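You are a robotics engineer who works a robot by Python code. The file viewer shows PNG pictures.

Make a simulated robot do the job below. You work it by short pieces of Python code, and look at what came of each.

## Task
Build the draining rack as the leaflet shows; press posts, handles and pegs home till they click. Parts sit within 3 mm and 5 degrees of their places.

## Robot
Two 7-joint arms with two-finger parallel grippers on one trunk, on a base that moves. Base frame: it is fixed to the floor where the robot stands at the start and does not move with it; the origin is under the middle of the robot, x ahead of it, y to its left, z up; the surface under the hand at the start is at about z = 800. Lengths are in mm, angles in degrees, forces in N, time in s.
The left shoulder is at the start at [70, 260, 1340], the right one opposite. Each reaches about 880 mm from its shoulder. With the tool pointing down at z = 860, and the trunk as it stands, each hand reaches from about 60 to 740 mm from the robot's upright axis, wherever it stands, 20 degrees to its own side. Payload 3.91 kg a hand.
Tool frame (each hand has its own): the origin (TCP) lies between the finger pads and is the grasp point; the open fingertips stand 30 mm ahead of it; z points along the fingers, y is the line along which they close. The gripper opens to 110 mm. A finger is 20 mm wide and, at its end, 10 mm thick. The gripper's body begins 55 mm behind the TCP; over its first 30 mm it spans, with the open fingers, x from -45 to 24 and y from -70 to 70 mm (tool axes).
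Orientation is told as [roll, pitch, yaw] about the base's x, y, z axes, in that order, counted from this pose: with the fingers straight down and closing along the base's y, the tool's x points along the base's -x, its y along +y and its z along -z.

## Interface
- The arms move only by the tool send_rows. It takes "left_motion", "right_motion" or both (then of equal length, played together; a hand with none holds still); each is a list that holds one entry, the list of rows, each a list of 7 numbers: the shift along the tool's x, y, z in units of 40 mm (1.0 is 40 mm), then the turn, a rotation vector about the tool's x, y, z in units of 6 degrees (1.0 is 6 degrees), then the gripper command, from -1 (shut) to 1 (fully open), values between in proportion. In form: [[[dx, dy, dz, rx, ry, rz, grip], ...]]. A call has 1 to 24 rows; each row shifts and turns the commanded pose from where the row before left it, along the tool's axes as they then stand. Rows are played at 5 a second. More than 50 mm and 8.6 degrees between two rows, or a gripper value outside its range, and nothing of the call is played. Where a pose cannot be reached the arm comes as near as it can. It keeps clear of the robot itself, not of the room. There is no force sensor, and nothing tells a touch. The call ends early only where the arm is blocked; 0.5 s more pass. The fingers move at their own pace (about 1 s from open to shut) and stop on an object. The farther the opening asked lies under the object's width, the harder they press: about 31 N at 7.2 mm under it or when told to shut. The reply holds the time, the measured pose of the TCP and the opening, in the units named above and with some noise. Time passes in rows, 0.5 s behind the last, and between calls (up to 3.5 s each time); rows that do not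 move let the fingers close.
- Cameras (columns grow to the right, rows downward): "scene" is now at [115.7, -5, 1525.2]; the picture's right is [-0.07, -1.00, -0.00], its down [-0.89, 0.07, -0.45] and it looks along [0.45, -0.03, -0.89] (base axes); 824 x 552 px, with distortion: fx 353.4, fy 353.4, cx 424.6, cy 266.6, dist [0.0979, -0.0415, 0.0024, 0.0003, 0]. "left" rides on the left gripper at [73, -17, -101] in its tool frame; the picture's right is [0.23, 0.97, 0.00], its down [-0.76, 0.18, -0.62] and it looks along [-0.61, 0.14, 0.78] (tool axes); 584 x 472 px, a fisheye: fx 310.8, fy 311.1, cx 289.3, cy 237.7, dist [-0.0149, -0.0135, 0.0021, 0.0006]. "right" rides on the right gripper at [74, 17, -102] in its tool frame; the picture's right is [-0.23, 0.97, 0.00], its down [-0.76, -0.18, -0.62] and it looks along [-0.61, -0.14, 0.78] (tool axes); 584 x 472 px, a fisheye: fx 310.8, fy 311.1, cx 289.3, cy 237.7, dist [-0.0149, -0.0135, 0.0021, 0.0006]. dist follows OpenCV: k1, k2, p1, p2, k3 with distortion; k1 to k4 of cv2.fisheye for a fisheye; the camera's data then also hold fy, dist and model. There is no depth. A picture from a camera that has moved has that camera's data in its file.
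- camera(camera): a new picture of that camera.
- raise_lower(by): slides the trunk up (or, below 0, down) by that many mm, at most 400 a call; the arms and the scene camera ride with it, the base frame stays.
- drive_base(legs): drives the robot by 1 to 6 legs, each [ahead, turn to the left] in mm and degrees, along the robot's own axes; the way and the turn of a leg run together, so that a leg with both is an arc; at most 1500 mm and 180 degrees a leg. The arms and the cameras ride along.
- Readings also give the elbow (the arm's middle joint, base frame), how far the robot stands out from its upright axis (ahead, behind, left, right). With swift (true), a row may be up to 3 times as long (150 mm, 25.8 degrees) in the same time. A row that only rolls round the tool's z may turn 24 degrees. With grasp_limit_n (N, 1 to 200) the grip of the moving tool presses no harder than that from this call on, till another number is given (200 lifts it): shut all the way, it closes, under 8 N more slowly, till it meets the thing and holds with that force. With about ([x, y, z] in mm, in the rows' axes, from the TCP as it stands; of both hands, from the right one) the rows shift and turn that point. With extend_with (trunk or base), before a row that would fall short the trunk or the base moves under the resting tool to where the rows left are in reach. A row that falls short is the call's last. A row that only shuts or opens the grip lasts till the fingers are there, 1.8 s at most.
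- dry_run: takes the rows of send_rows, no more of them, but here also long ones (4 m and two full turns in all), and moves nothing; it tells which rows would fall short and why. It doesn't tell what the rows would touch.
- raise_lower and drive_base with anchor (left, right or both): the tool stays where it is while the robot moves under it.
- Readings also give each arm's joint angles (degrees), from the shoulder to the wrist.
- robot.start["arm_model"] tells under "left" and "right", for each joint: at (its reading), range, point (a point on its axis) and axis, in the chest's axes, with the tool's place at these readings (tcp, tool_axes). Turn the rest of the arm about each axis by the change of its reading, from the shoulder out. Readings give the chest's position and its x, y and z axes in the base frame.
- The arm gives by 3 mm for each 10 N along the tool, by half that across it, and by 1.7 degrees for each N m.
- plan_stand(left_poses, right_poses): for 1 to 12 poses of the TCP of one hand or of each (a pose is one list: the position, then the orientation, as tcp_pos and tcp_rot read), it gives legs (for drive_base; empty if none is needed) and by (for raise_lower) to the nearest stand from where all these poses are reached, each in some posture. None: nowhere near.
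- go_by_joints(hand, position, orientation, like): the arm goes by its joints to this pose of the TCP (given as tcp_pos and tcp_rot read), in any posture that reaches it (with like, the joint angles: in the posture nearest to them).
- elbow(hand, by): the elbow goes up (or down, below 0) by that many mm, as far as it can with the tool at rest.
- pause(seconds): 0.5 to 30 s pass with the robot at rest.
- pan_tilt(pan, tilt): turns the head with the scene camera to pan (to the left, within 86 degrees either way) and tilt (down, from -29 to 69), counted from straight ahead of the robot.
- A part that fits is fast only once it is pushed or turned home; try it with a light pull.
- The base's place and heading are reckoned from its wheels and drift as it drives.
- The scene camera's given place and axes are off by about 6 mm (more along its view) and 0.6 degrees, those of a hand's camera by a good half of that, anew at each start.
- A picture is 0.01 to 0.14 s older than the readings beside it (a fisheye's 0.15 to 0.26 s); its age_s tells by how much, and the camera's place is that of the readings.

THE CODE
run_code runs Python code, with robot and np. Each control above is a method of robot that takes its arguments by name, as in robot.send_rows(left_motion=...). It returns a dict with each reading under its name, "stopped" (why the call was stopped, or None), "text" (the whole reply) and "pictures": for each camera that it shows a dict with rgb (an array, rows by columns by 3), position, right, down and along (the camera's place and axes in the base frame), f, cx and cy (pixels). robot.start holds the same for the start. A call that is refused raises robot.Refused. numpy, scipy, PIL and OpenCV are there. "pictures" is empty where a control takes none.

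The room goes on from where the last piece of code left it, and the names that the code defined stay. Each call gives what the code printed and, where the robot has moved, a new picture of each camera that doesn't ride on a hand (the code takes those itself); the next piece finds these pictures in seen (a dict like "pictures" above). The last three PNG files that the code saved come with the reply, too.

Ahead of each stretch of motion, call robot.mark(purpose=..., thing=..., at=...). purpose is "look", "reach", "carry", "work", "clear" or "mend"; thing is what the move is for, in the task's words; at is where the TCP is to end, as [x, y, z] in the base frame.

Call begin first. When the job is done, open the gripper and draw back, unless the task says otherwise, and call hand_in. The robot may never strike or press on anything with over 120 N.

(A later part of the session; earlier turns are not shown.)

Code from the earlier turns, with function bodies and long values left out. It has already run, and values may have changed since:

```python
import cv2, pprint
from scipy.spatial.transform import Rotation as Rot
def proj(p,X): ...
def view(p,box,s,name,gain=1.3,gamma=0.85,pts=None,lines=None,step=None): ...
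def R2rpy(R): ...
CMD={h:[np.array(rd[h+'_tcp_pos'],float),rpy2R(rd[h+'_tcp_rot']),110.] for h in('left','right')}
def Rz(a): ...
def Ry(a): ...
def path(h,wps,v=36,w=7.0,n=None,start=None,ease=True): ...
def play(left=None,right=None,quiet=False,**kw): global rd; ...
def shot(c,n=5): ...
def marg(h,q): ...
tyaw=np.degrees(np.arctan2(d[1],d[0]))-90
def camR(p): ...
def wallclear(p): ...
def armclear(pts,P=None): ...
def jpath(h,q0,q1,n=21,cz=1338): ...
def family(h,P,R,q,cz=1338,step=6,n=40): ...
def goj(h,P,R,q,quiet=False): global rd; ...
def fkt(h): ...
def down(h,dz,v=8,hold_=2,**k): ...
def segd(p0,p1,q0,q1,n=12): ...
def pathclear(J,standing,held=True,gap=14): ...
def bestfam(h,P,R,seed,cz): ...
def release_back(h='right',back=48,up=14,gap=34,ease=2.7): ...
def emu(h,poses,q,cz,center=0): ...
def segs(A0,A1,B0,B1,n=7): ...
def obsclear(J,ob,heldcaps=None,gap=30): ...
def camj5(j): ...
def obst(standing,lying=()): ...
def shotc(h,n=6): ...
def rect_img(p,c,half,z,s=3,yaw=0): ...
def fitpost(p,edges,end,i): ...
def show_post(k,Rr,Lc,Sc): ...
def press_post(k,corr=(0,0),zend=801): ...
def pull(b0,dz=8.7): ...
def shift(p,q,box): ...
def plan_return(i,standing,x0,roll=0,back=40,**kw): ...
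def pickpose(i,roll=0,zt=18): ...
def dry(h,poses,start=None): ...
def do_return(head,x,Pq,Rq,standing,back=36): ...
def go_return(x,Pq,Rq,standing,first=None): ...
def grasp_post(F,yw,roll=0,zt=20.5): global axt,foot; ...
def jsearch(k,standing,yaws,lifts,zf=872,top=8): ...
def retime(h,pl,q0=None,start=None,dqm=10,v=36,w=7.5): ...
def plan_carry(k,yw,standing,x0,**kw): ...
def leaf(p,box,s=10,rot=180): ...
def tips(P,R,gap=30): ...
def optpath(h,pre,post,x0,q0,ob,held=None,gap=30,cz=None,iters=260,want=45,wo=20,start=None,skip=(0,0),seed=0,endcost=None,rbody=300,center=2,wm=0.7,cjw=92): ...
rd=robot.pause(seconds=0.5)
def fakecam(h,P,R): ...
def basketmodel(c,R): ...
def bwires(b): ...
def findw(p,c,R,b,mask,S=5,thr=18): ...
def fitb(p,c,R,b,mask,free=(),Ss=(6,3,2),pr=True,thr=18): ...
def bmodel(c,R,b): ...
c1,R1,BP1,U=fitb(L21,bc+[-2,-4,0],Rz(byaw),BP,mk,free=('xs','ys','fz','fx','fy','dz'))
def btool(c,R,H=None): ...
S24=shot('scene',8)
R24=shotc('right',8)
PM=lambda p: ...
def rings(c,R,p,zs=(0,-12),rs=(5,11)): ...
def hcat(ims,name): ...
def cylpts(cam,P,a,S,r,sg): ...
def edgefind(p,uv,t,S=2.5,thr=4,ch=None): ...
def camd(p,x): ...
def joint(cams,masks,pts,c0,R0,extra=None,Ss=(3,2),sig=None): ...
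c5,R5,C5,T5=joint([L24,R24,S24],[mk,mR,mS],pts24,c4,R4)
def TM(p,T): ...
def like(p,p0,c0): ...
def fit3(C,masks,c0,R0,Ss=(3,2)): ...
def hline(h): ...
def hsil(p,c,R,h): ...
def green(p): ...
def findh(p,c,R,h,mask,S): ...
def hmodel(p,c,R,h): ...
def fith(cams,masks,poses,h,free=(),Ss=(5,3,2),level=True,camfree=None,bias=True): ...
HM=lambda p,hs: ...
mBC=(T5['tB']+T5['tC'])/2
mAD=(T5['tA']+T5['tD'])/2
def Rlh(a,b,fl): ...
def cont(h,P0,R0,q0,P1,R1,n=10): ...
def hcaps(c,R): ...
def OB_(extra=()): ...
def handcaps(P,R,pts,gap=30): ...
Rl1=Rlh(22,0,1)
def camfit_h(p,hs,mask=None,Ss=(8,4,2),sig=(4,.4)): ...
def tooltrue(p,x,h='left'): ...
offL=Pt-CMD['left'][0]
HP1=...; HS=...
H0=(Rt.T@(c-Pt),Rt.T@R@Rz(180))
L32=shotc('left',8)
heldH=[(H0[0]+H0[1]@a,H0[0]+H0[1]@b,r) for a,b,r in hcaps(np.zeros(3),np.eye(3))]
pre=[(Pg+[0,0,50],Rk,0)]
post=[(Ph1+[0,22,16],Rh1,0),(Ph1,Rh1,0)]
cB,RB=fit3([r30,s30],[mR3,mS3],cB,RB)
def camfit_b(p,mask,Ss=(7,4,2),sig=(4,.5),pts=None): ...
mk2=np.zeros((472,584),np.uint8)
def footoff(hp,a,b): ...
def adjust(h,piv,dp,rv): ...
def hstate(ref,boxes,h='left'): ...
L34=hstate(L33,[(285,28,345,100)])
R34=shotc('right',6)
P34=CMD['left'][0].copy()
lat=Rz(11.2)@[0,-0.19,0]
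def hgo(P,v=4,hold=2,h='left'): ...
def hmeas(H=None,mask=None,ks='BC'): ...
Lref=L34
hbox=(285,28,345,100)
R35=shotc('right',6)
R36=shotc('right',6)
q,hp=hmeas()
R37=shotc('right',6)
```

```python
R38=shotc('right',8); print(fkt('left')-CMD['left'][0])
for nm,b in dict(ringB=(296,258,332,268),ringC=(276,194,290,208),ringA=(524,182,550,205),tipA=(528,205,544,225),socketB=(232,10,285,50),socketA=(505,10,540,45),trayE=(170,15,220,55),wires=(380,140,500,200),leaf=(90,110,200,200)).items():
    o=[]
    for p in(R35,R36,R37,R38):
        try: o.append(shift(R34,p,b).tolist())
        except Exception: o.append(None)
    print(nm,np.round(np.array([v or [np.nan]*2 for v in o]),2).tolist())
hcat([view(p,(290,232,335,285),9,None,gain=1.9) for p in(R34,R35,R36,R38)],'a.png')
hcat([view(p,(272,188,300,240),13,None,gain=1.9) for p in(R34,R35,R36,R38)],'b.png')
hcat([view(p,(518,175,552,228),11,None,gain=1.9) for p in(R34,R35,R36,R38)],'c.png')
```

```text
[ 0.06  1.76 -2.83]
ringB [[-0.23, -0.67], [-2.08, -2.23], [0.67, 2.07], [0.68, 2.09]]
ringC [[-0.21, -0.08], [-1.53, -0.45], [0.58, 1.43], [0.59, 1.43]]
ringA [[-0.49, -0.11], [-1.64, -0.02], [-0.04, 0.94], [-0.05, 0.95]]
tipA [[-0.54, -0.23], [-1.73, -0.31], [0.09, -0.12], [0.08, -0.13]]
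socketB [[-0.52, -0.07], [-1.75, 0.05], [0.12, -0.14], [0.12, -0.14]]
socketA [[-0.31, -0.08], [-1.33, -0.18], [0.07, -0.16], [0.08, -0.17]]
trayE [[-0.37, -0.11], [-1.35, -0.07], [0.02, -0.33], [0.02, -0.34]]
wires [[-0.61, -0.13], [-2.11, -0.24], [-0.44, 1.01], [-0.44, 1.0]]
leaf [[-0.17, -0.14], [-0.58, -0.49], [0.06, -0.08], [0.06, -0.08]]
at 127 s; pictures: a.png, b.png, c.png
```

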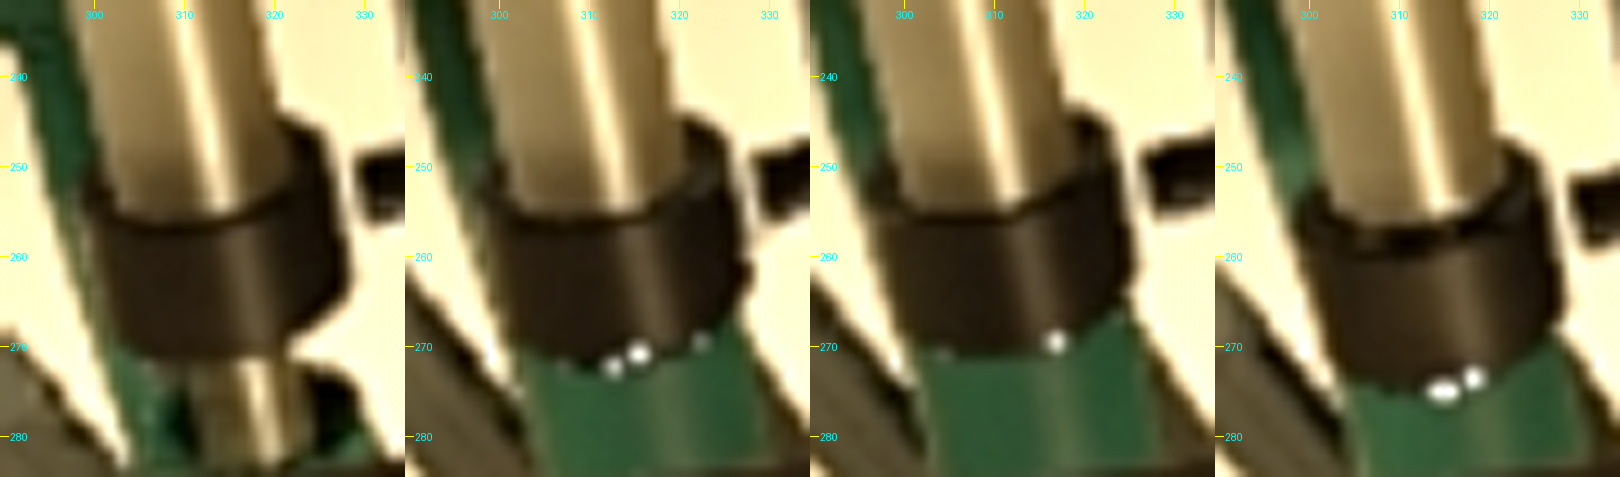

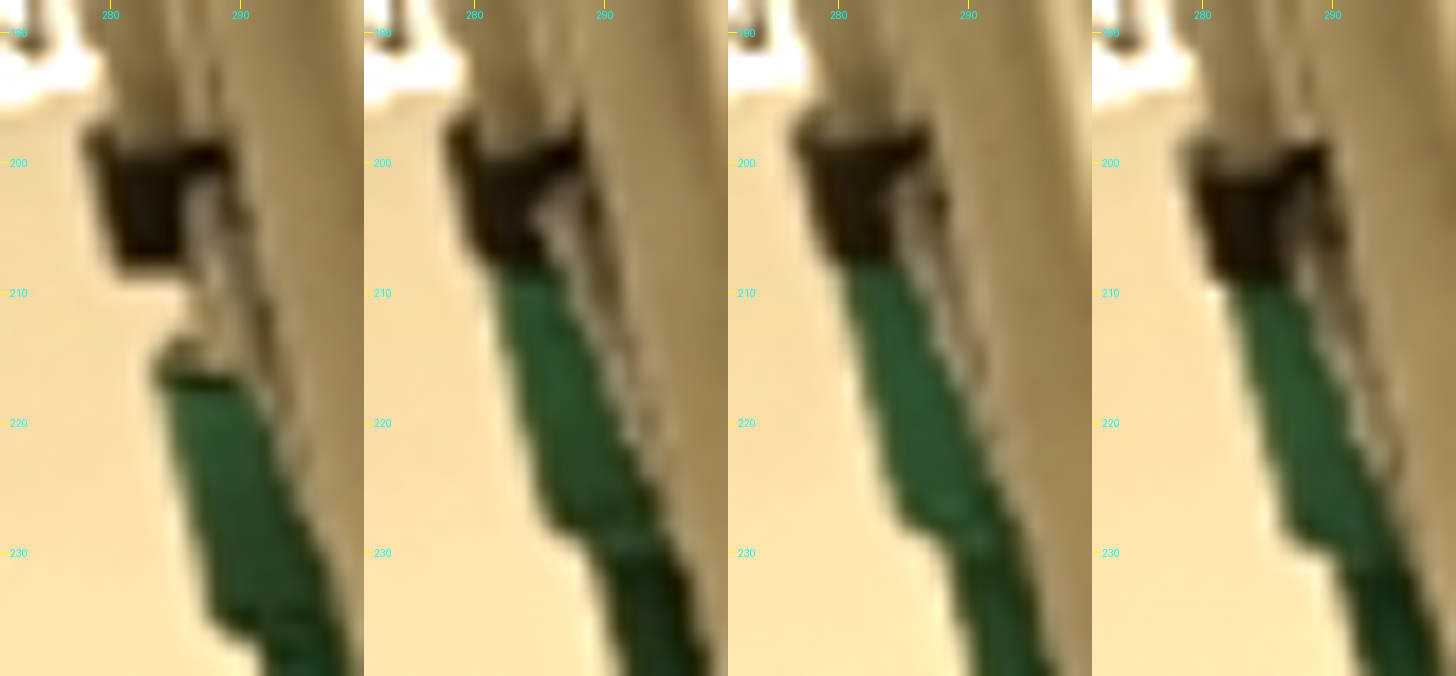

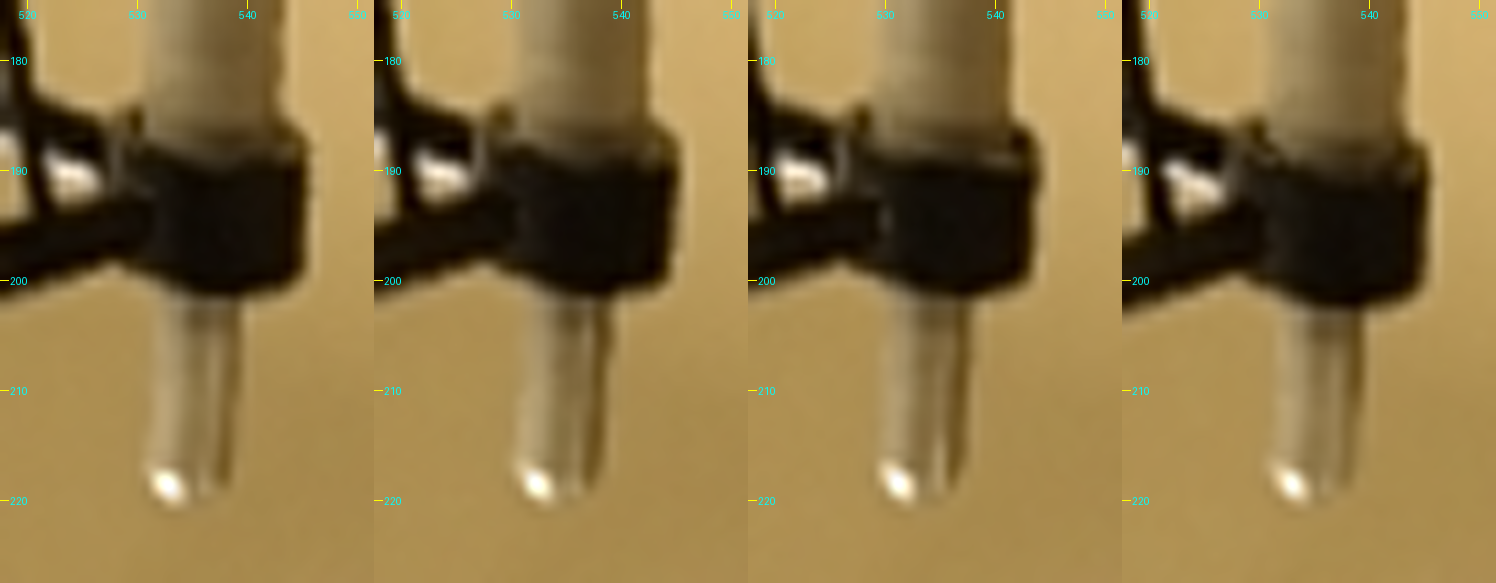

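```python
CZ=1415
ql=np.array(rd['left_joint angles'])
P0,R0_=CMD['left'][0]+[0,20,50],CMD['left'][1]
q00=cont('left',CMD['left'][0],R0_,ql,P0,R0_,4)[0]
c,R=HS[0]
for a_ in(0,8,15,22):
    Rl=Rlh(a_,0,1); Rk=R@Rz(-180)@Rl; Pk=c+[0,0,55]; Rq=Rz(tyaw)@Rl; Pq=np.r_[mAD[:2],1054]
    q1,m1,e1,_=cont('left',P0,R0_,q00,Pk+[0,0,200],Rk,14); q2,m2,e2,pt2=cont('left',Pk+[0,0,200],Rk,q1,Pk,Rk,6)
    q3,m3,e3,_=cont('left',Pk+[0,0,200],Rk,q1,Pq+[0,0,45],Rq,14); q4,m4,e4,pt4=cont('left',Pq+[0,0,45],Rq,q3,Pq,Rq,3)
    print(a_,np.round([m1,m2,m3,m4]),round(max(e1,e2,e3,e4),1),q2.round(0),q4.round(0),pt4[3].round(0))
```

```text
0 [ 2.  7.  3. 12.] 0.0 [  61.   25. -121.  109.  -55.  -38.  -94.] [  90.    5. -112.  117.  -71.  -10.   32.] [ 449.  265. 1401.]
8 [ 7. 11.  8. 16.] 0.0 [  63.   25. -121.  105.  -55.  -26.  -97.] [  87.   11. -110.  121.  -67.  -16.   28.] [ 446.  305. 1387.]
15 [12. 16. 12. 17.] 0.0 [  64.   24. -121.  101.  -54.  -16.  -99.] [  84.   17. -108.  124.  -62.  -21.   23.] [ 438.  341. 1370.]
22 [17. 19. 14. 15.] 0.0 [  65.   23. -122.   96.  -55.   -6. -102.] [  81.   23. -106.  126.  -57.  -26.   16.] [ 425.  378. 1350.]
at 127 s; pictures: none, as the robot has not moved
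```

```python
HBC=(np.r_[mBC[:2],993.7],Rz(11.2))
Rk=R@Rz(-180)@Rl1; Pk=c+[0,0,55.1]-Rk[:,2]*4; Pg=Pk-offL
Ps,Rs_=P34-[0,0,11.6],CMD['left'][1]
hov=Pg-Rk[:,2]*38+[0,0,6]
ob=OB_([hcaps(*HS[0]),hcaps(*HBC)])
st=[Ps,Rs_,30]
pl,J,xo=optpath('left',[(Ps-Rs_[:,2]*42,Rs_,32)],[(hov+[0,0,45],Rk,34),(hov,Rk,34)],[[410,-30,1092,20,0,0,0],[350,140,1040,75,0,0,0]],ql,ob,None,gap=32,wo=28,skip=(3,2),iters=160,center=0,wm=1.2,start=st)
pl=retime('left',pl,dqm=11,start=st); J=emu('left',pl,ql,CZ); oc=obsclear(J,ob,None,32); print(len(pl),oc.round(0),min(marg('left',j[3]) for j in J)); print(np.array([p[0] for p in pl]).round(0).tolist())
assert oc[3:-2].min()>18
play(left=[[Ps,Rs_,0]],quiet=True)
robot.mark(purpose='clear',thing='handle',at=(Ps-Rs_[:,2]*42).round(1).tolist())
play(left=[st],quiet=True)
robot.mark(purpose='reach',thing='handle',at=Pg.round(1).tolist())
play(left=pl+[pl[-1]]*2)
L39=shotc('left',8); R39=shotc('right',8); S39=shot('scene',8)
x=camfit_h(L39,HS[:1]); Pt,Rt=tooltrue(L39,x); print('true-cmd',Pt-CMD['left'][0],x[3:])
q=camd(L39,x); view(q,(100,0,500,330),3,'a.png',lines=HM(q,HS[:1]))
hcat([view(R39,(270,188,335,290),9,None,gain=1.9),view(S39,(465,195,545,315),8,None,gain=1.6)],'b.png')
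```

```text
22.3 {'n': 20, 'wall': 99, 'obs': 31, 'marg': 13, 'e': np.float64(0.0), 'cj': 165, 'rb': 461, 'dq': 10, 'qend': array([  70.,   24., -121.,  102.,  -58.,   -4.,  -97.])} [[378.0, -23.0, 1082.0, 15.0, 1.0, 0.0, 5.0], [363.0, 103.0, 1041.0, 67.0, 0.0, -1.0, -3.0]]
20 [ 3. 16. 20. 45. 77. 75. 59. 48. 40. 34. 31. 32. 33. 44. 65. 56. 53. 41. 21. 14.] 12.845568430923873
[[418.0, -165.0, 1068.0], [416.0, -153.0, 1093.0], [407.0, -119.0, 1092.0], [396.0, -85.0, 1089.0], [385.0, -52.0, 1086.0], [378.0, -19.0, 1082.0], [375.0, 1.0, 1078.0], [373.0, 19.0, 1075.0], [371.0, 34.0, 1071.0], [370.0, 48.0, 1066.0], [369.0, 62.0, 1060.0], [367.0, 77.0, 1054.0], [365.0, 93.0, 1046.0], [359.0, 114.0, 1035.0], [346.0, 140.0, 1016.0], [332.0, 163.0, 994.0], [320.0, 182.0, 967.0], [316.0, 188.0, 935.0], [316.0, 188.0, 911.0], [316.0, 188.0, 899.0]]
left [316.96 193.75 898.5 ] [22.11 -0.17 97.27] gap 33.7 err [ 1.19  5.43 -0.72] [0.14 0.12 0.07] q [70.7, 24.5, -121.6, 102.7, -57.3, -3.4, -96.8] elb [398.8, 392.7, 1282.7]
 t 132.8 chest [-0.2, 0.2, 1414.8] stopped None
[60] med 0.2 [3.46 1.77 0.36 0.39 0.37 0.03 0.15]
true-cmd [2.86 2.34 1.28] [0.39 0.37 0.03]
at 133 s; pictures: scene, a.png, b.png
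```

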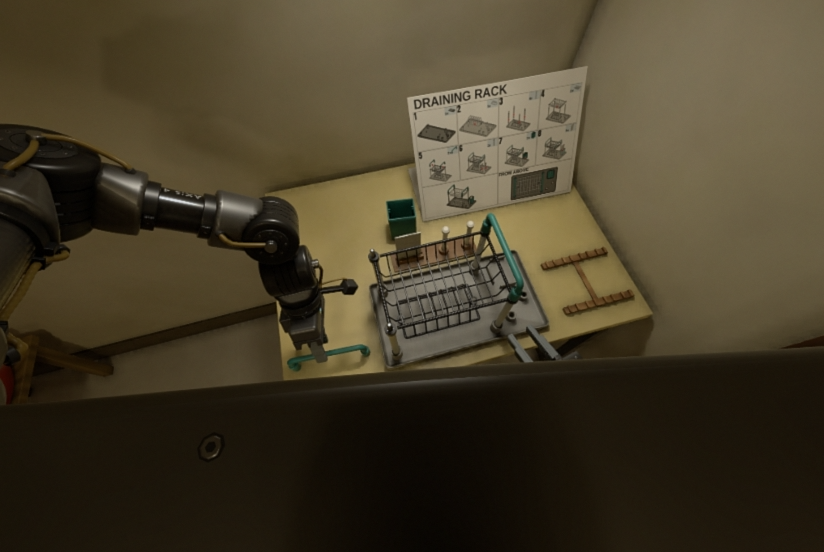

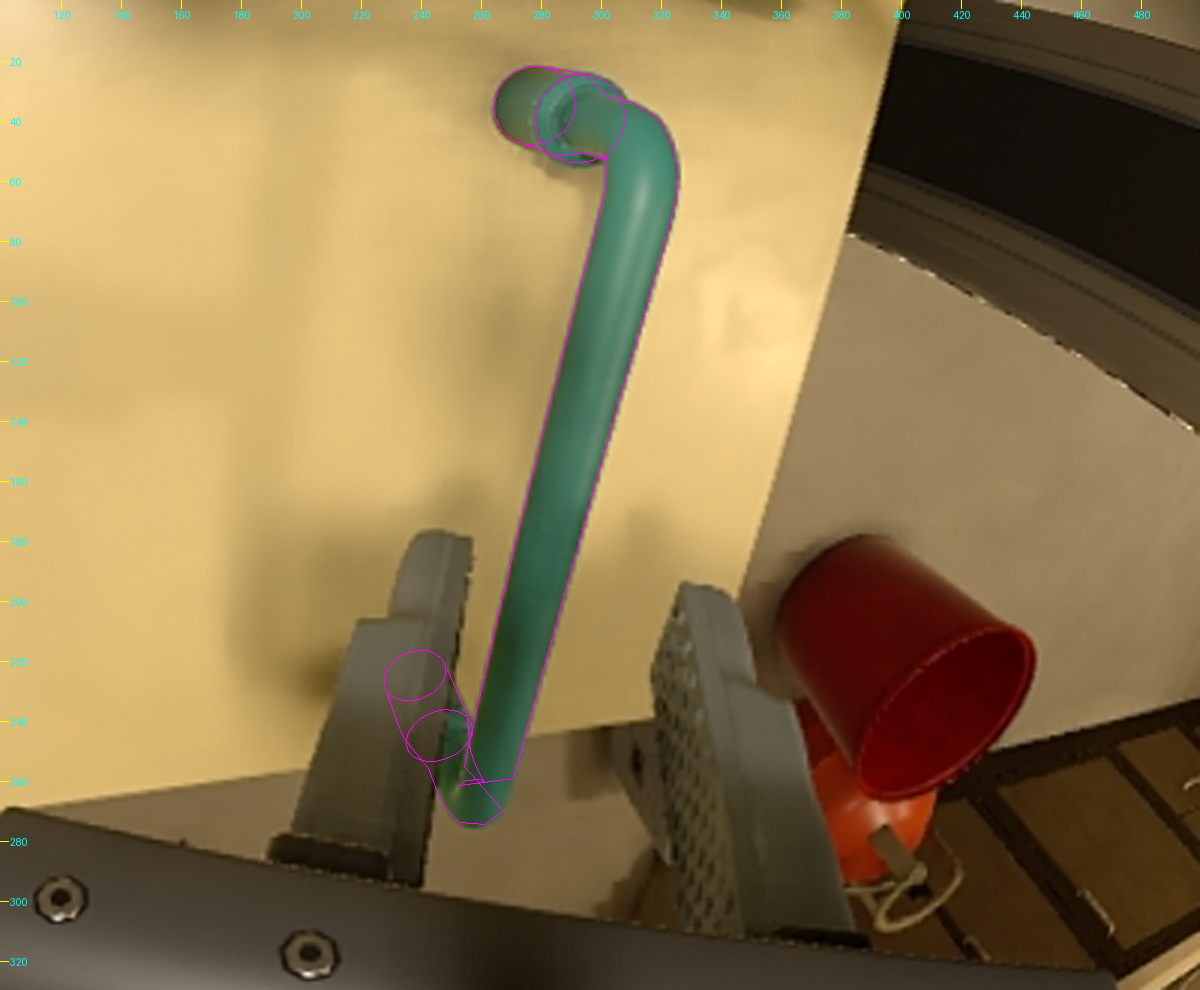

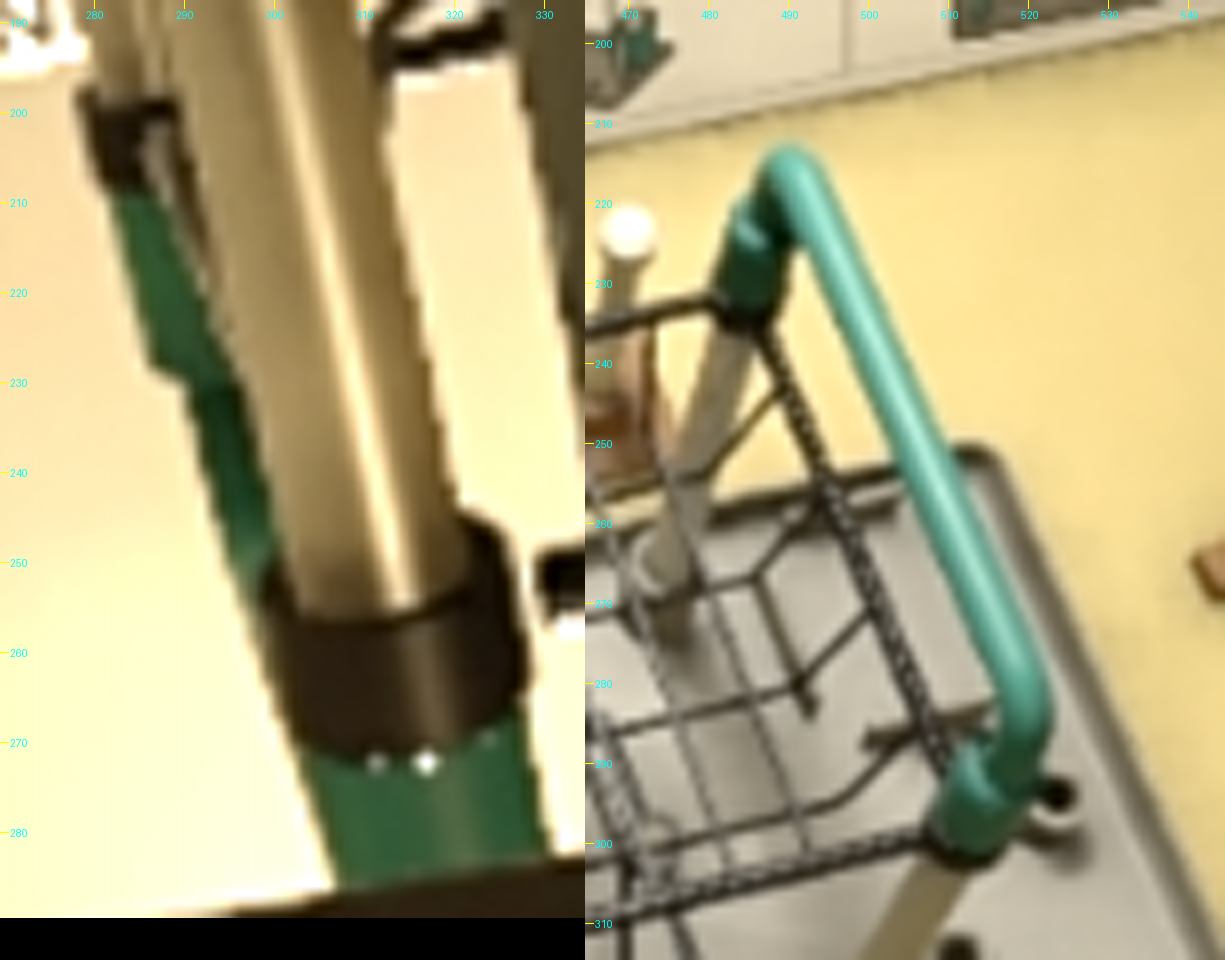

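```python
Pg=Pk-np.array([3.0,2.3,1.0])
pl=path('left',[(Pg,Rk,26)],v=20)
play(left=pl+[pl[-1]],quiet=True)
L40=shotc('left',8); x=camfit_h(L40,HS[:1]); Pt,Rt=tooltrue(L40,x); c,R=HS[0]; bt=Rt.T@(c+[0,0,HP1['H']]-Pt)
print('true-cmd',Pt-CMD['left'][0],'bar in tool',bt,Rt.T@R[:,0]); H1=(Rt.T@(c-Pt),Rt.T@R@Rz(180))
assert abs(bt[1])<1.0
play(left=[[Pg,Rk,0]])
L41=shotc('left',8); print('foot shift',shift(L40,L41,(258,15,345,95)),'vs first handle',shift(L32,L41,(258,15,345,95)))
print(H0,H1)
ql=np.array(rd['left_joint angles'])
heldH=[(H1[0]+H1[1]@a,H1[0]+H1[1]@b,r) for a,b,r in hcaps(np.zeros(3),np.eye(3))]
Ph2,Rh2=btool(np.r_[mAD[:2],1027],Rz(11.25)@Ry(0.3),H1); Ph2=Ph2-[1.8,2.3,-0.5]; print(Ph2,R2rpy(Rh2))
ob=OB_([hcaps(*HBC)])
pre=[(Pg+[0,0,50],Rk,0)]; post=[(Ph2+[0,24,12],Rh2,0),(Ph2,Rh2,0)]
pl,J,xo=optpath('left',pre,post,[[335,195,1000,45,0,0,0],[365,140,1085,90,0,0,0]],ql,ob,heldH,gap=11,wo=30,skip=(0,3),iters=160,center=0,wm=1.2)
pl=retime('left',pl,dqm=10); J=emu('left',pl,ql,CZ); oc=obsclear(J,ob,heldH,11)
for j,o in zip(J,oc): print(j[0].round(0),j[3].round(0),round(j[4],1),round(marg('left',j[3])),j[2][3].round(0),round(o),round(camj5(j)))
dry('left',pl)
```

```text
[43] med 0.1 [ 2.23  1.52  0.31  0.18  0.08  0.25 -0.02]
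true-cmd [1.8  1.52 0.63] bar in tool [-0.62 -1.03  3.09] [-1.   -0.01  0.  ]
Traceback (most recent call last):
  File "code123", line 6, in <module>
    assert abs(bt[1])<1.0
           ^^^^^^^^^^^^^^
AssertionError
at 134 s; pictures: scene
```

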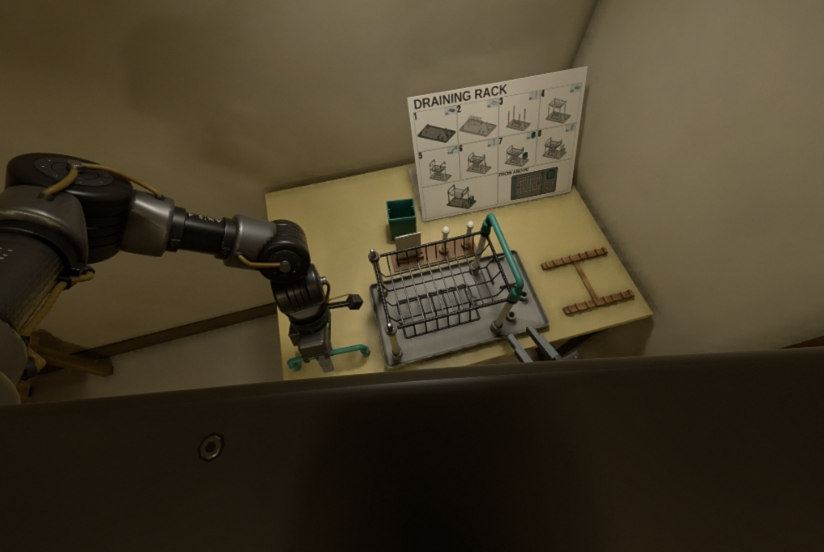

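```python
Pg=Pg+Rk@[0,-0.9,0]
play(left=[[Pg,Rk,18],[Pg,Rk,0]])
L41=shotc('left',8); print('vs first handle',shift(L32,L41,(258,15,345,95)))
Pc,Rc=CMD['left'][:2]; H1=(H1[0]+[0,0.9,0],H1[1])
(hq,),_,_=fith([L41],[None],[(Pc+Rc@H1[0],Rc@H1[1])],HP1,level=False,Ss=(3,2)); print(H1[0],Rc.T@(hq[0]-Pc),np.degrees(Rot.from_matrix(H1[1].T@Rc.T@hq[1]).as_rotvec()),H0[0])
ql=np.array(rd['left_joint angles'])
heldH=[(H1[0]+H1[1]@a,H1[0]+H1[1]@b,r) for a,b,r in hcaps(np.zeros(3),np.eye(3))]
Ph2,Rh2=btool(np.r_[mAD[:2],1027],Rz(11.25)@Ry(0.3),H1); Ph2=Ph2-[1.8,2.3,-0.5]; print(Ph2,R2rpy(Rh2))
ob=OB_([hcaps(*HBC)])
pre=[(Pg+[0,0,50],Rk,0)]; post=[(Ph2+[0,24,12],Rh2,0),(Ph2,Rh2,0)]
pl,J,xo=optpath('left',pre,post,[[335,195,1000,45,0,0,0],[365,140,1085,90,0,0,0]],ql,ob,heldH,gap=11,wo=30,skip=(0,3),iters=160,center=0,wm=1.2)
pl=retime('left',pl,dqm=10); J=emu('left',pl,ql,CZ); oc=obsclear(J,ob,heldH,11)
for j,o in zip(J,oc): print(j[0].round(0),j[3].round(0),round(j[4],1),round(marg('left',j[3])),j[2][3].round(0),round(o),round(camj5(j)))
dry('left',pl)
```

```text
left [304.26 189.72 855.63] [22.08 -0.29 97.29] gap 10.6 err [ 1.15  3.46 -0.54] [0.26 0.11 0.1 ] q [65.4, 22.6, -122.9, 96.5, -54.2, -5.2, -100.5] elb [390.7, 380.6, 1250.2]
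 t 135.2 chest [-0.1, 0.2, 1414.8] stopped None
vs first handle [-0.59  1.5 ]
[[40]] med 0.13 {} bias [0.07] cams 
   [302.51 186.7  799.05] [  0.67   0.04 -83.03]
[ -0.41 -20.85  54.24] [ -0.49 -20.9   53.16] [0.62 0.21 0.02] [  0.61 -21.02  56.43]
[ 375.3    57.37 1085.6 ] [  22.05   -0.49 -168.5 ]
18.5 {'n': 17, 'wall': 99, 'obs': 30, 'marg': 11, 'e': np.float64(0.0), 'cj': 160, 'rb': 550, 'dq': 12, 'qend': array([  85.,   22., -104.,  129.,  -59.,  -22.,   21.])} [[307.0, 181.0, 958.0, 44.0, 1.0, 1.0, -5.0], [365.0, 143.0, 1083.0, 78.0, -1.0, -1.0, 9.0]]
[303. 186. 870.] [  67.   23. -122.   99.  -55.   -6.  -99.] 0.0 25 [ 392.  385. 1258.] 33 178
[303. 186. 897.] [  70.   24. -121.  104.  -57.   -5.  -96.] 0.0 26 [ 397.  392. 1276.] 30 178
[303. 186. 917.] [  71.   27. -120.  108.  -58.   -5.  -90.] 0.0 26 [ 396.  407. 1287.] 39 177
[304. 186. 928.] [  71.   29. -118.  111.  -57.   -6.  -83.] 0.0 27 [ 391.  421. 1291.] 49 177
[304. 185. 937.] [  71.   31. -117.  113.  -56.   -7.  -77.] 0.0 28 [ 385.  434. 1294.] 58 176
[305. 183. 944.] [  71.   33. -115.  115.  -55.   -8.  -71.] 0.0 29 [ 379.  446. 1296.] 63 176
[307. 182. 954.] [  71.   35. -114.  117.  -55.   -9.  -64.] 0.0 27 [ 373.  457. 1299.] 69 175
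[309. 180. 969.] [  72.   38. -113.  120.  -54.  -10.  -57.] 0.0 24 [ 368.  468. 1306.] 65 174
[316. 177. 988.] [  73.   39. -111.  123.  -54.  -11.  -49.] 0.0 21 [ 365.  478. 1316.] 62 173
[ 326.  173. 1011.] [  76.   41. -109.  126.  -54.  -12.  -40.] 0.0 18 [ 364.  484. 1329.] 62 171
[ 337.  167. 1034.] [  78.   41. -108.  129.  -55.  -13.  -31.] 0.0 15 [ 365.  487. 1343.] 60 170
[ 348.  160. 1055.] [  81.   41. -106.  131.  -55.  -13.  -21.] 0.0 13 [ 369.  486. 1356.] 56 169
[ 358.  151. 1073.] [  83.   40. -105.  132.  -56.  -15.  -11.] 0.0 12 [ 375.  482. 1368.] 55 167
[ 366.  138. 1085.] [  84.   38. -104.  133.  -57.  -17.   -2.] 0.0 11 [ 385.  469. 1376.] 50 165
[ 372.  116. 1093.] [  86.   34. -104.  133.  -58.  -18.    8.] 0.0 11 [ 400.  444. 1382.] 39 163
[ 375.   88. 1097.] [  87.   28. -103.  132.  -59.  -20.   18.] 0.0 12 [ 417.  411. 1387.] 23 162
[ 375.   67. 1092.] [  86.   24. -104.  130.  -59.  -21.   21.] 0.0 14 [ 427.  386. 1382.] 9 161
[ 375.   57. 1086.] [  85.   22. -104.  129.  -59.  -22.   21.] 0.0 15 [ 429.  376. 1376.] 1 160
every row is in reach
at 135 s; pictures: scene
```

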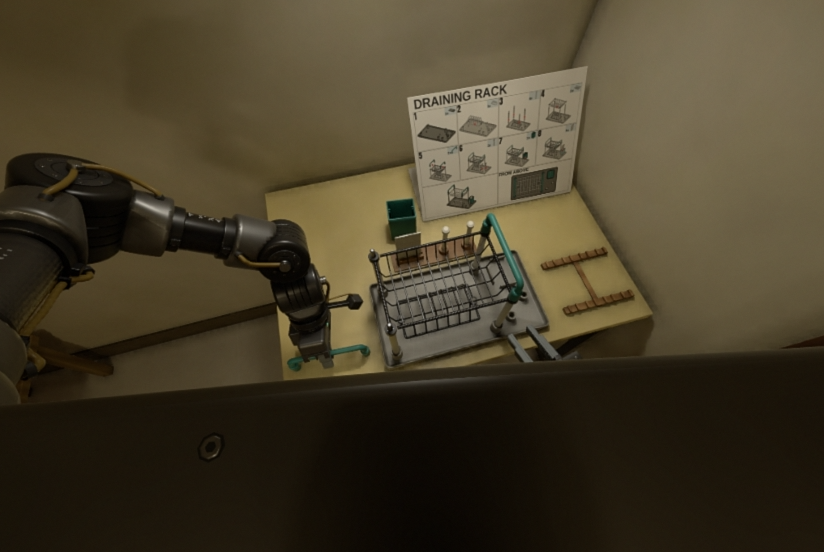

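```python
robot.mark(purpose='carry',thing='handle',at=(Ph2-[0,0,33]).round(1).tolist())
play(left=pl+[pl[-1]]*2)
print('fk-cmd',fkt('left')-CMD['left'][0])
L42=shotc('left',8); R42=shotc('right',8); S42=shot('scene',8)
print('foot shift',shift(L41,L42,(285,28,345,100)))
Pc,Rc=CMD['left'][:2]
mk3=np.zeros((472,584),np.uint8); cv2.fillPoly(mk3,[np.array([(355,20),(575,40),(575,300),(365,290),(350,200),(335,180)])],1)
x=camfit_b(L42,mk3); q=camd(L42,x); Pt,Rt=tooltrue(L42,x); print('true-cmd',Pt-Pc)
hp=(Pt+Rt@H1[0],Rt@H1[1]); (hq,),_,_=fith([q],[None],[hp],HP1,level=False,Ss=(3,2)); footoff(hp,'A','D'); footoff(hq,'A','D')
view(q,(0,0,584,330),2.5,'a.png',lines=HM(q,[hp])+[proj(q,l) for l in bmodel(cB,RB,BP1)]+TM(q,T5))
hcat([view(q,(235,5,335,85),9,None,lines=HM(q,[hp])+TM(q,T5)+rings(cB,RB,q,(0,),(5,10.5))),view(q,(200,210,260,295),9,None,gain=1.8,lines=HM(q,[hp])+TM(q,T5)+rings(cB,RB,q,(0,),(5,10.5)))],'b.png')
r,s=like(R42,R24,C5[1]),like(S42,S24,C5[2])
hcat([view(r,(435,150,485,225),10,None,gain=1.8,lines=HM(r,[hp])+TM(r,T5)),view(r,(505,185,560,265),10,None,gain=1.8,lines=HM(r,[hp])+TM(r,T5)),view(s,(365,290,410,350),11,None,gain=2,lines=HM(s,[hp])+TM(s,T5))],'c.png')
```

```text
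left [ 375.52   61.87 1083.73] [  21.94   -0.32 -168.4 ] gap 10.6 err [ 0.23  4.5  -1.86] [ 0.14 -0.15  0.1 ] q [85.4, 22.3, -104.4, 129.3, -58.8, -22.5, 21.4] elb [430.1, 374.4, 1377.4]
 t 139.5 chest [-0.2, 0.3, 1414.5] stopped None
fk-cmd [-1.03  1.05 -0.08]
foot shift [-5.6   3.78]
163 med 0.13 [-0.12 -0.07  0.61  0.43 -0.44  0.05]
true-cmd [ 0.62  0.54 -0.45]
[[33]] med 0.22 {} bias [0.08] cams 
   [ 376.18   57.19 1027.4 ] [ 0.94 -0.68 11.87]
A foot - tip [-0.65 -1.36 10.75]
D foot - tip [-0.79 -1.29 11.33]
rpy [ 0.34 -0.22 11.3 ]
A foot - tip [-0.   -2.05 10.52]
D foot - tip [-0.45 -0.52 12.29]
rpy [ 0.94 -0.68 11.87]
at 139 s; pictures: scene, a.png, b.png, c.png
```

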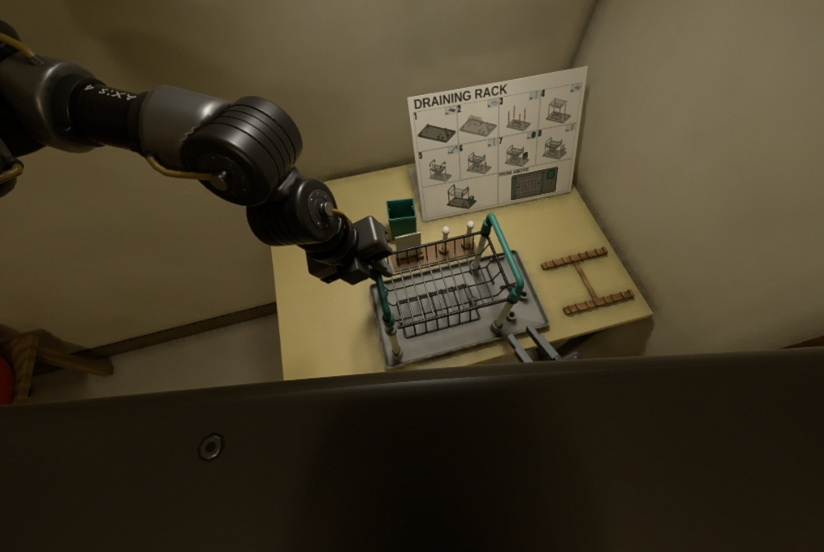

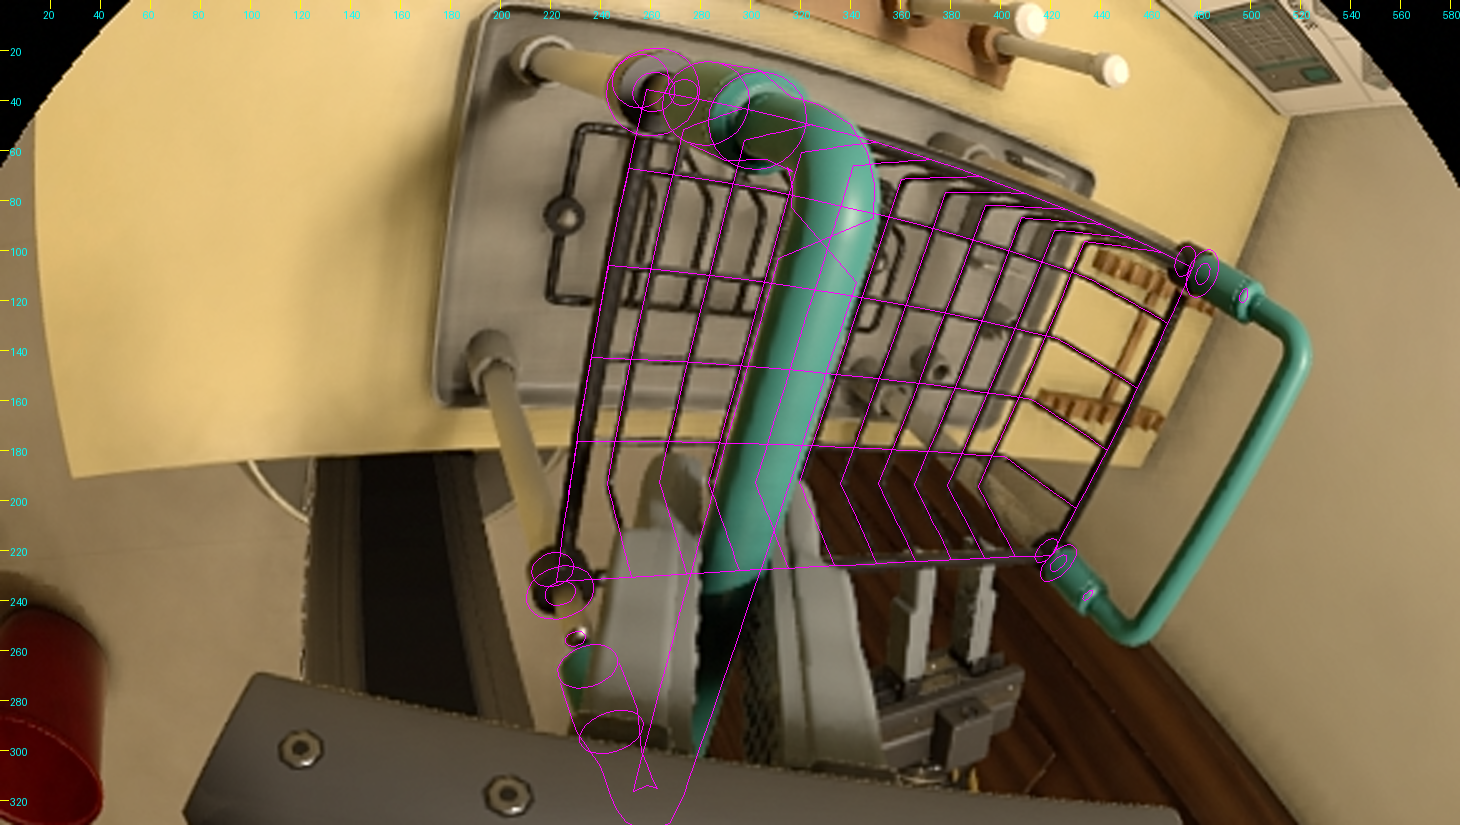

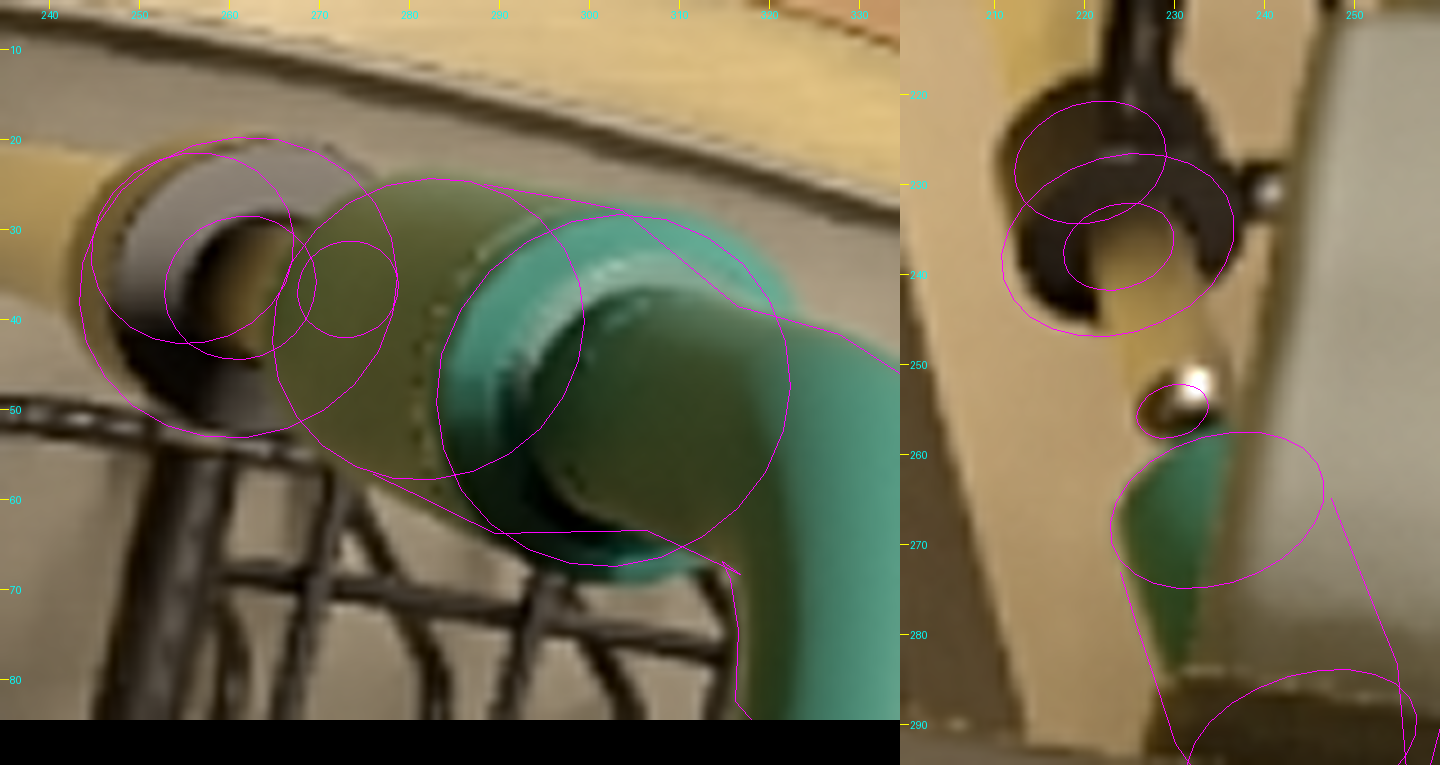

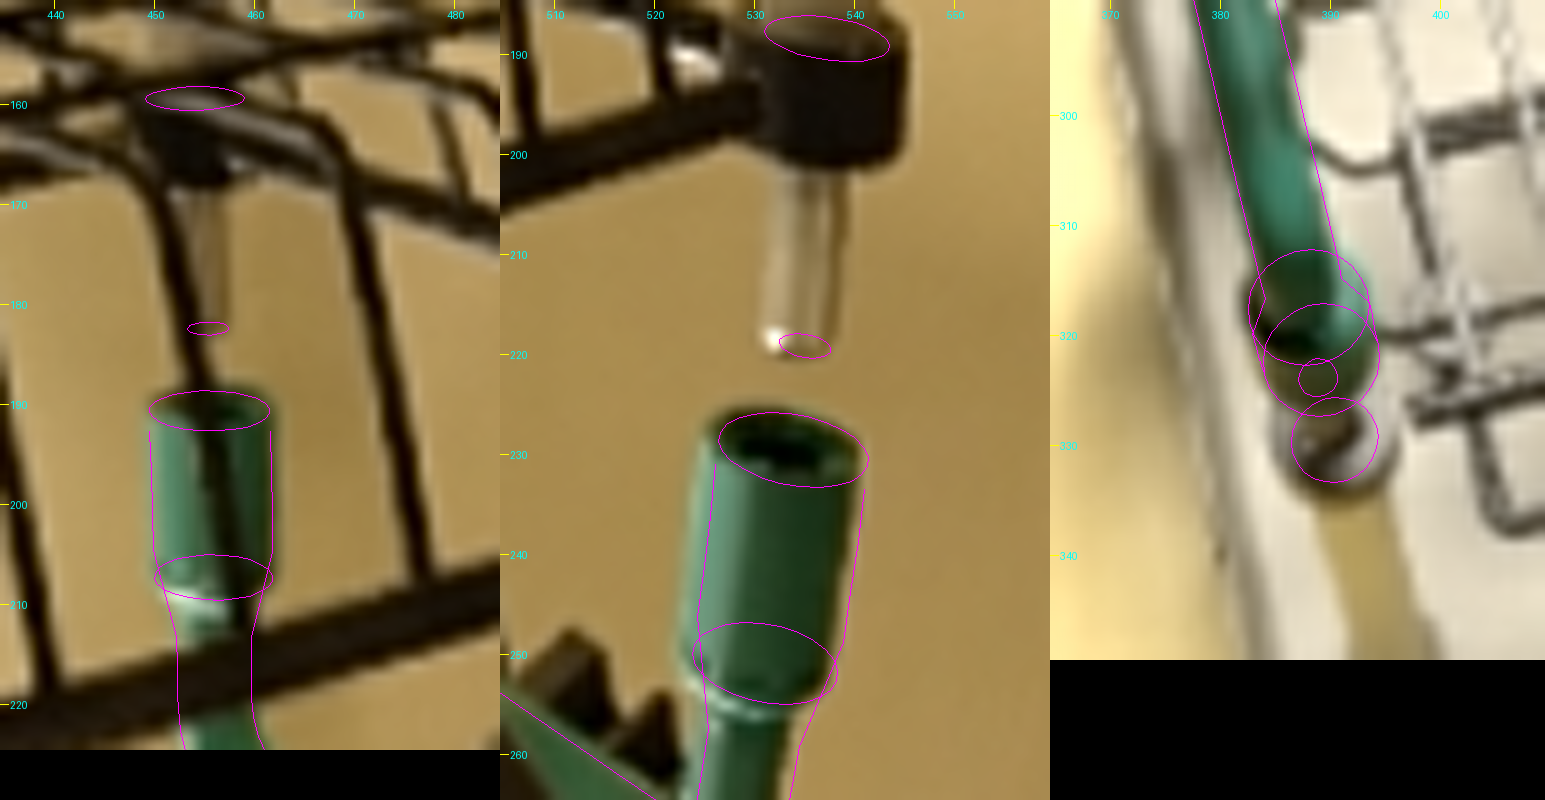

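```python
f42=fkt('left')-CMD['left'][0]; Pc,Rc=CMD['left'][:2]; a=Pc+[0.5,0.9,0]
pl=path('left',[(a-[0,0,6],Rc,0),(a-[0,0,22],Rc,0)],v=5)
play(left=pl+[pl[-1]],quiet=True)
Lref=L42; hbox=(295,32,340,100); mk4=mk3.copy(); cv2.fillPoly(mk4,[np.array([(245,60),(300,70),(275,175),(225,175)])],1)
q,hp=hmeas(H1,mk4,'AD'); R43=shotc('right',6)
f43=fkt('left')-CMD['left'][0]; assert f43[2]-f42[2]<1.2
gapz=hp[0][2]-(cB+RB@[0,115,0])[2]; print('to go',gapz); assert 9<gapz<14
P43=CMD['left'][0].copy()
robot.mark(purpose='work',thing='handle',at=(P43-[0,0,gapz]).round(1).tolist())
pl=path('left',[(P43-[0,0,gapz],Rc,0),(P43-[0,0,gapz+8.8]+lat*5,Rc,0)],v=3.5,ease=False)
play(left=pl+[pl[-1]]*2,quiet=True)
q,hp=hmeas(H1,mk4,'AD'); R44=shotc('right',6)
hcat([view(q,(205,220,265,300),7,None,gain=1.8),view(q,(245,5,335,85),7,None),view(R44,(435,145,480,205),9,None,gain=1.8),view(R44,(512,175,557,235),9,None,gain=1.8)],'c.png')
```

```text
fk-cmd [-1.45  1.36 -1.5 ] cmd z 1063.6 gap 10.6 shifts [[-0.44999998807907104, 0.25]]
197 med 0.12 [-0.76 -0.08  1.1   0.23 -0.5  -0.1 ]
   true-cmd [-0.11  0.39  0.22] feet above ring top [[0.72, 0.38, 12.08], [0.8, -0.05, 11.68]] [ 0.13 -0.24 11.15]
to go 11.879454144348074
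   fk-cmd [0.19 1.56 8.76] cmd z 1042.9 gap 10.6 shifts [[1.1100000143051147, -0.20000000298023224]]
205 med 0.14 [-2.21  1.24 10.86  0.07 -0.73  0.04]
   true-cmd [-1.04  1.3   9.91] feet above ring top [[0.24, 0.01, 0.84], [0.26, -0.06, 0.95]] [-0.07 -0.43 11.29]
at 143 s; pictures: scene, c.png
```

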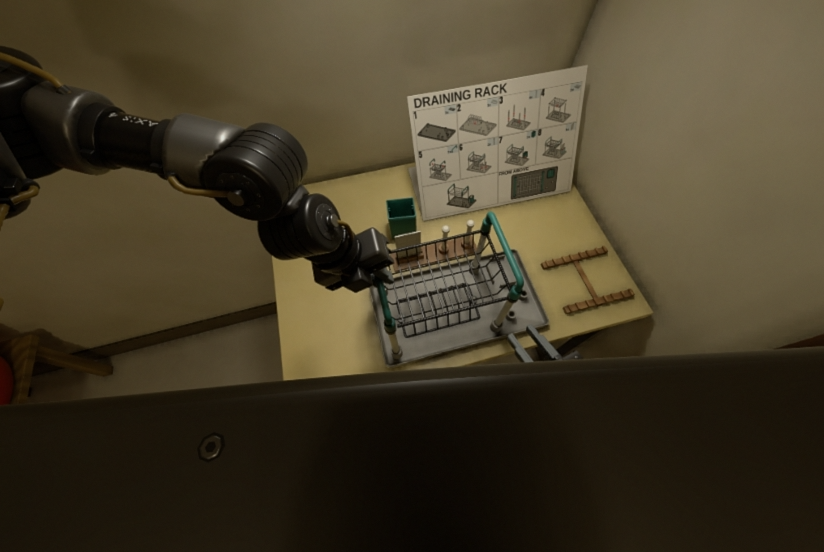

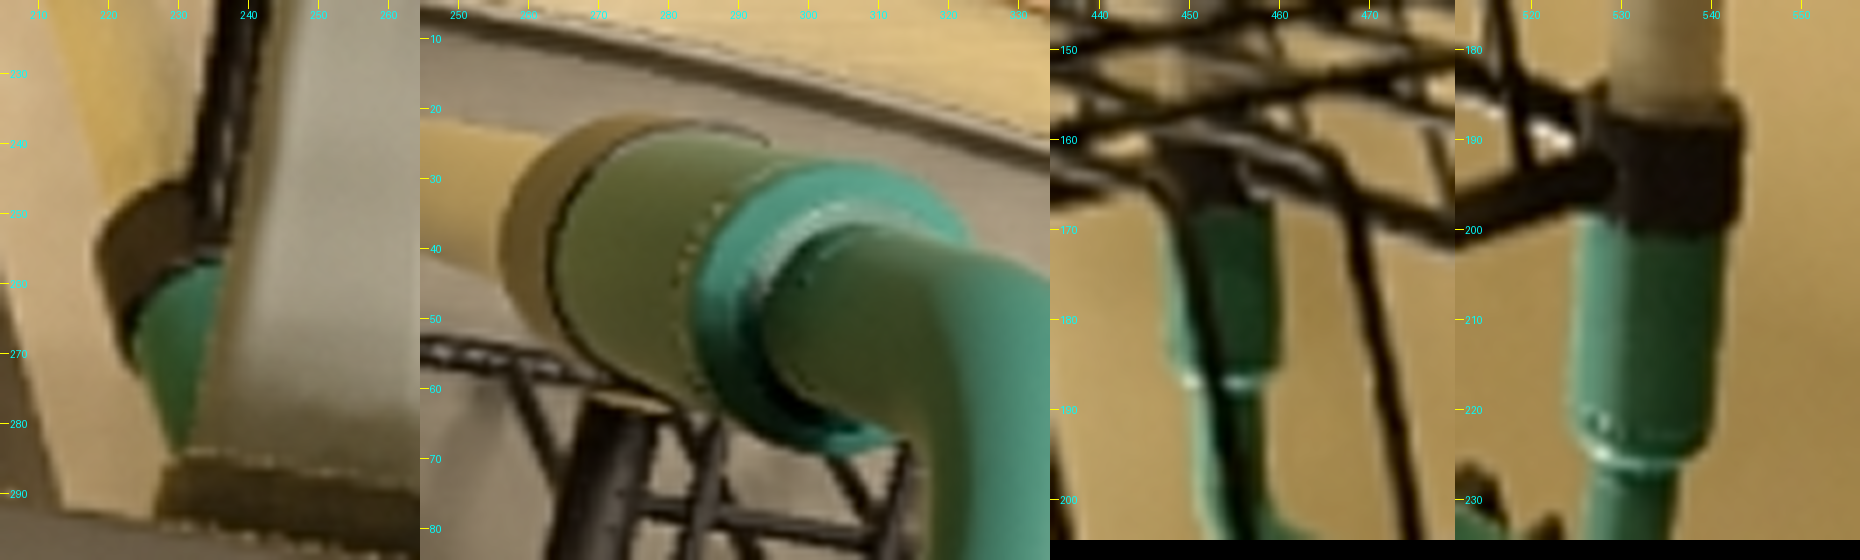

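```python
hgo(np.r_[P43[:2],1056.3]-lat*1,v=4,hold=2)
q,hp=hmeas(H1,mk4,'AD'); R45=shotc('right',6)
for nm,b in dict(ringB=(296,258,332,268),ringC=(276,194,290,208),ringA=(524,182,550,197),socketB=(232,10,285,50),socketA=(505,10,540,45),wires=(380,140,500,200)).items(): print(nm,shift(R43,R45,b))
hcat([view(q,(205,220,265,300),7,None,gain=1.8),view(q,(245,5,335,85),7,None),view(R45,(435,145,480,205),9,None,gain=1.8),view(R45,(512,175,557,235),9,None,gain=1.8)],'c.png')
```

```text
fk-cmd [-0.22  1.47 -0.91] cmd z 1056.3 gap 10.5 shifts [[0.4000000059604645, -0.14000000059604645]]
200 med 0.14 [-2.32  0.25 -2.7   0.05 -0.83  0.09]
   true-cmd [-0.93  0.22 -3.75] feet above ring top [[0.25, -0.03, 0.44], [0.23, 0.03, 0.8]] [-0.11 -0.52 11.34]
ringB [0.59 1.03]
ringC [0.22 0.08]
ringA [-0.46  2.73]
socketB [ 0.31 -0.3 ]
socketA [-0.08 -0.09]
wires [0.54 1.67]
at 144 s; pictures: scene, c.png
```

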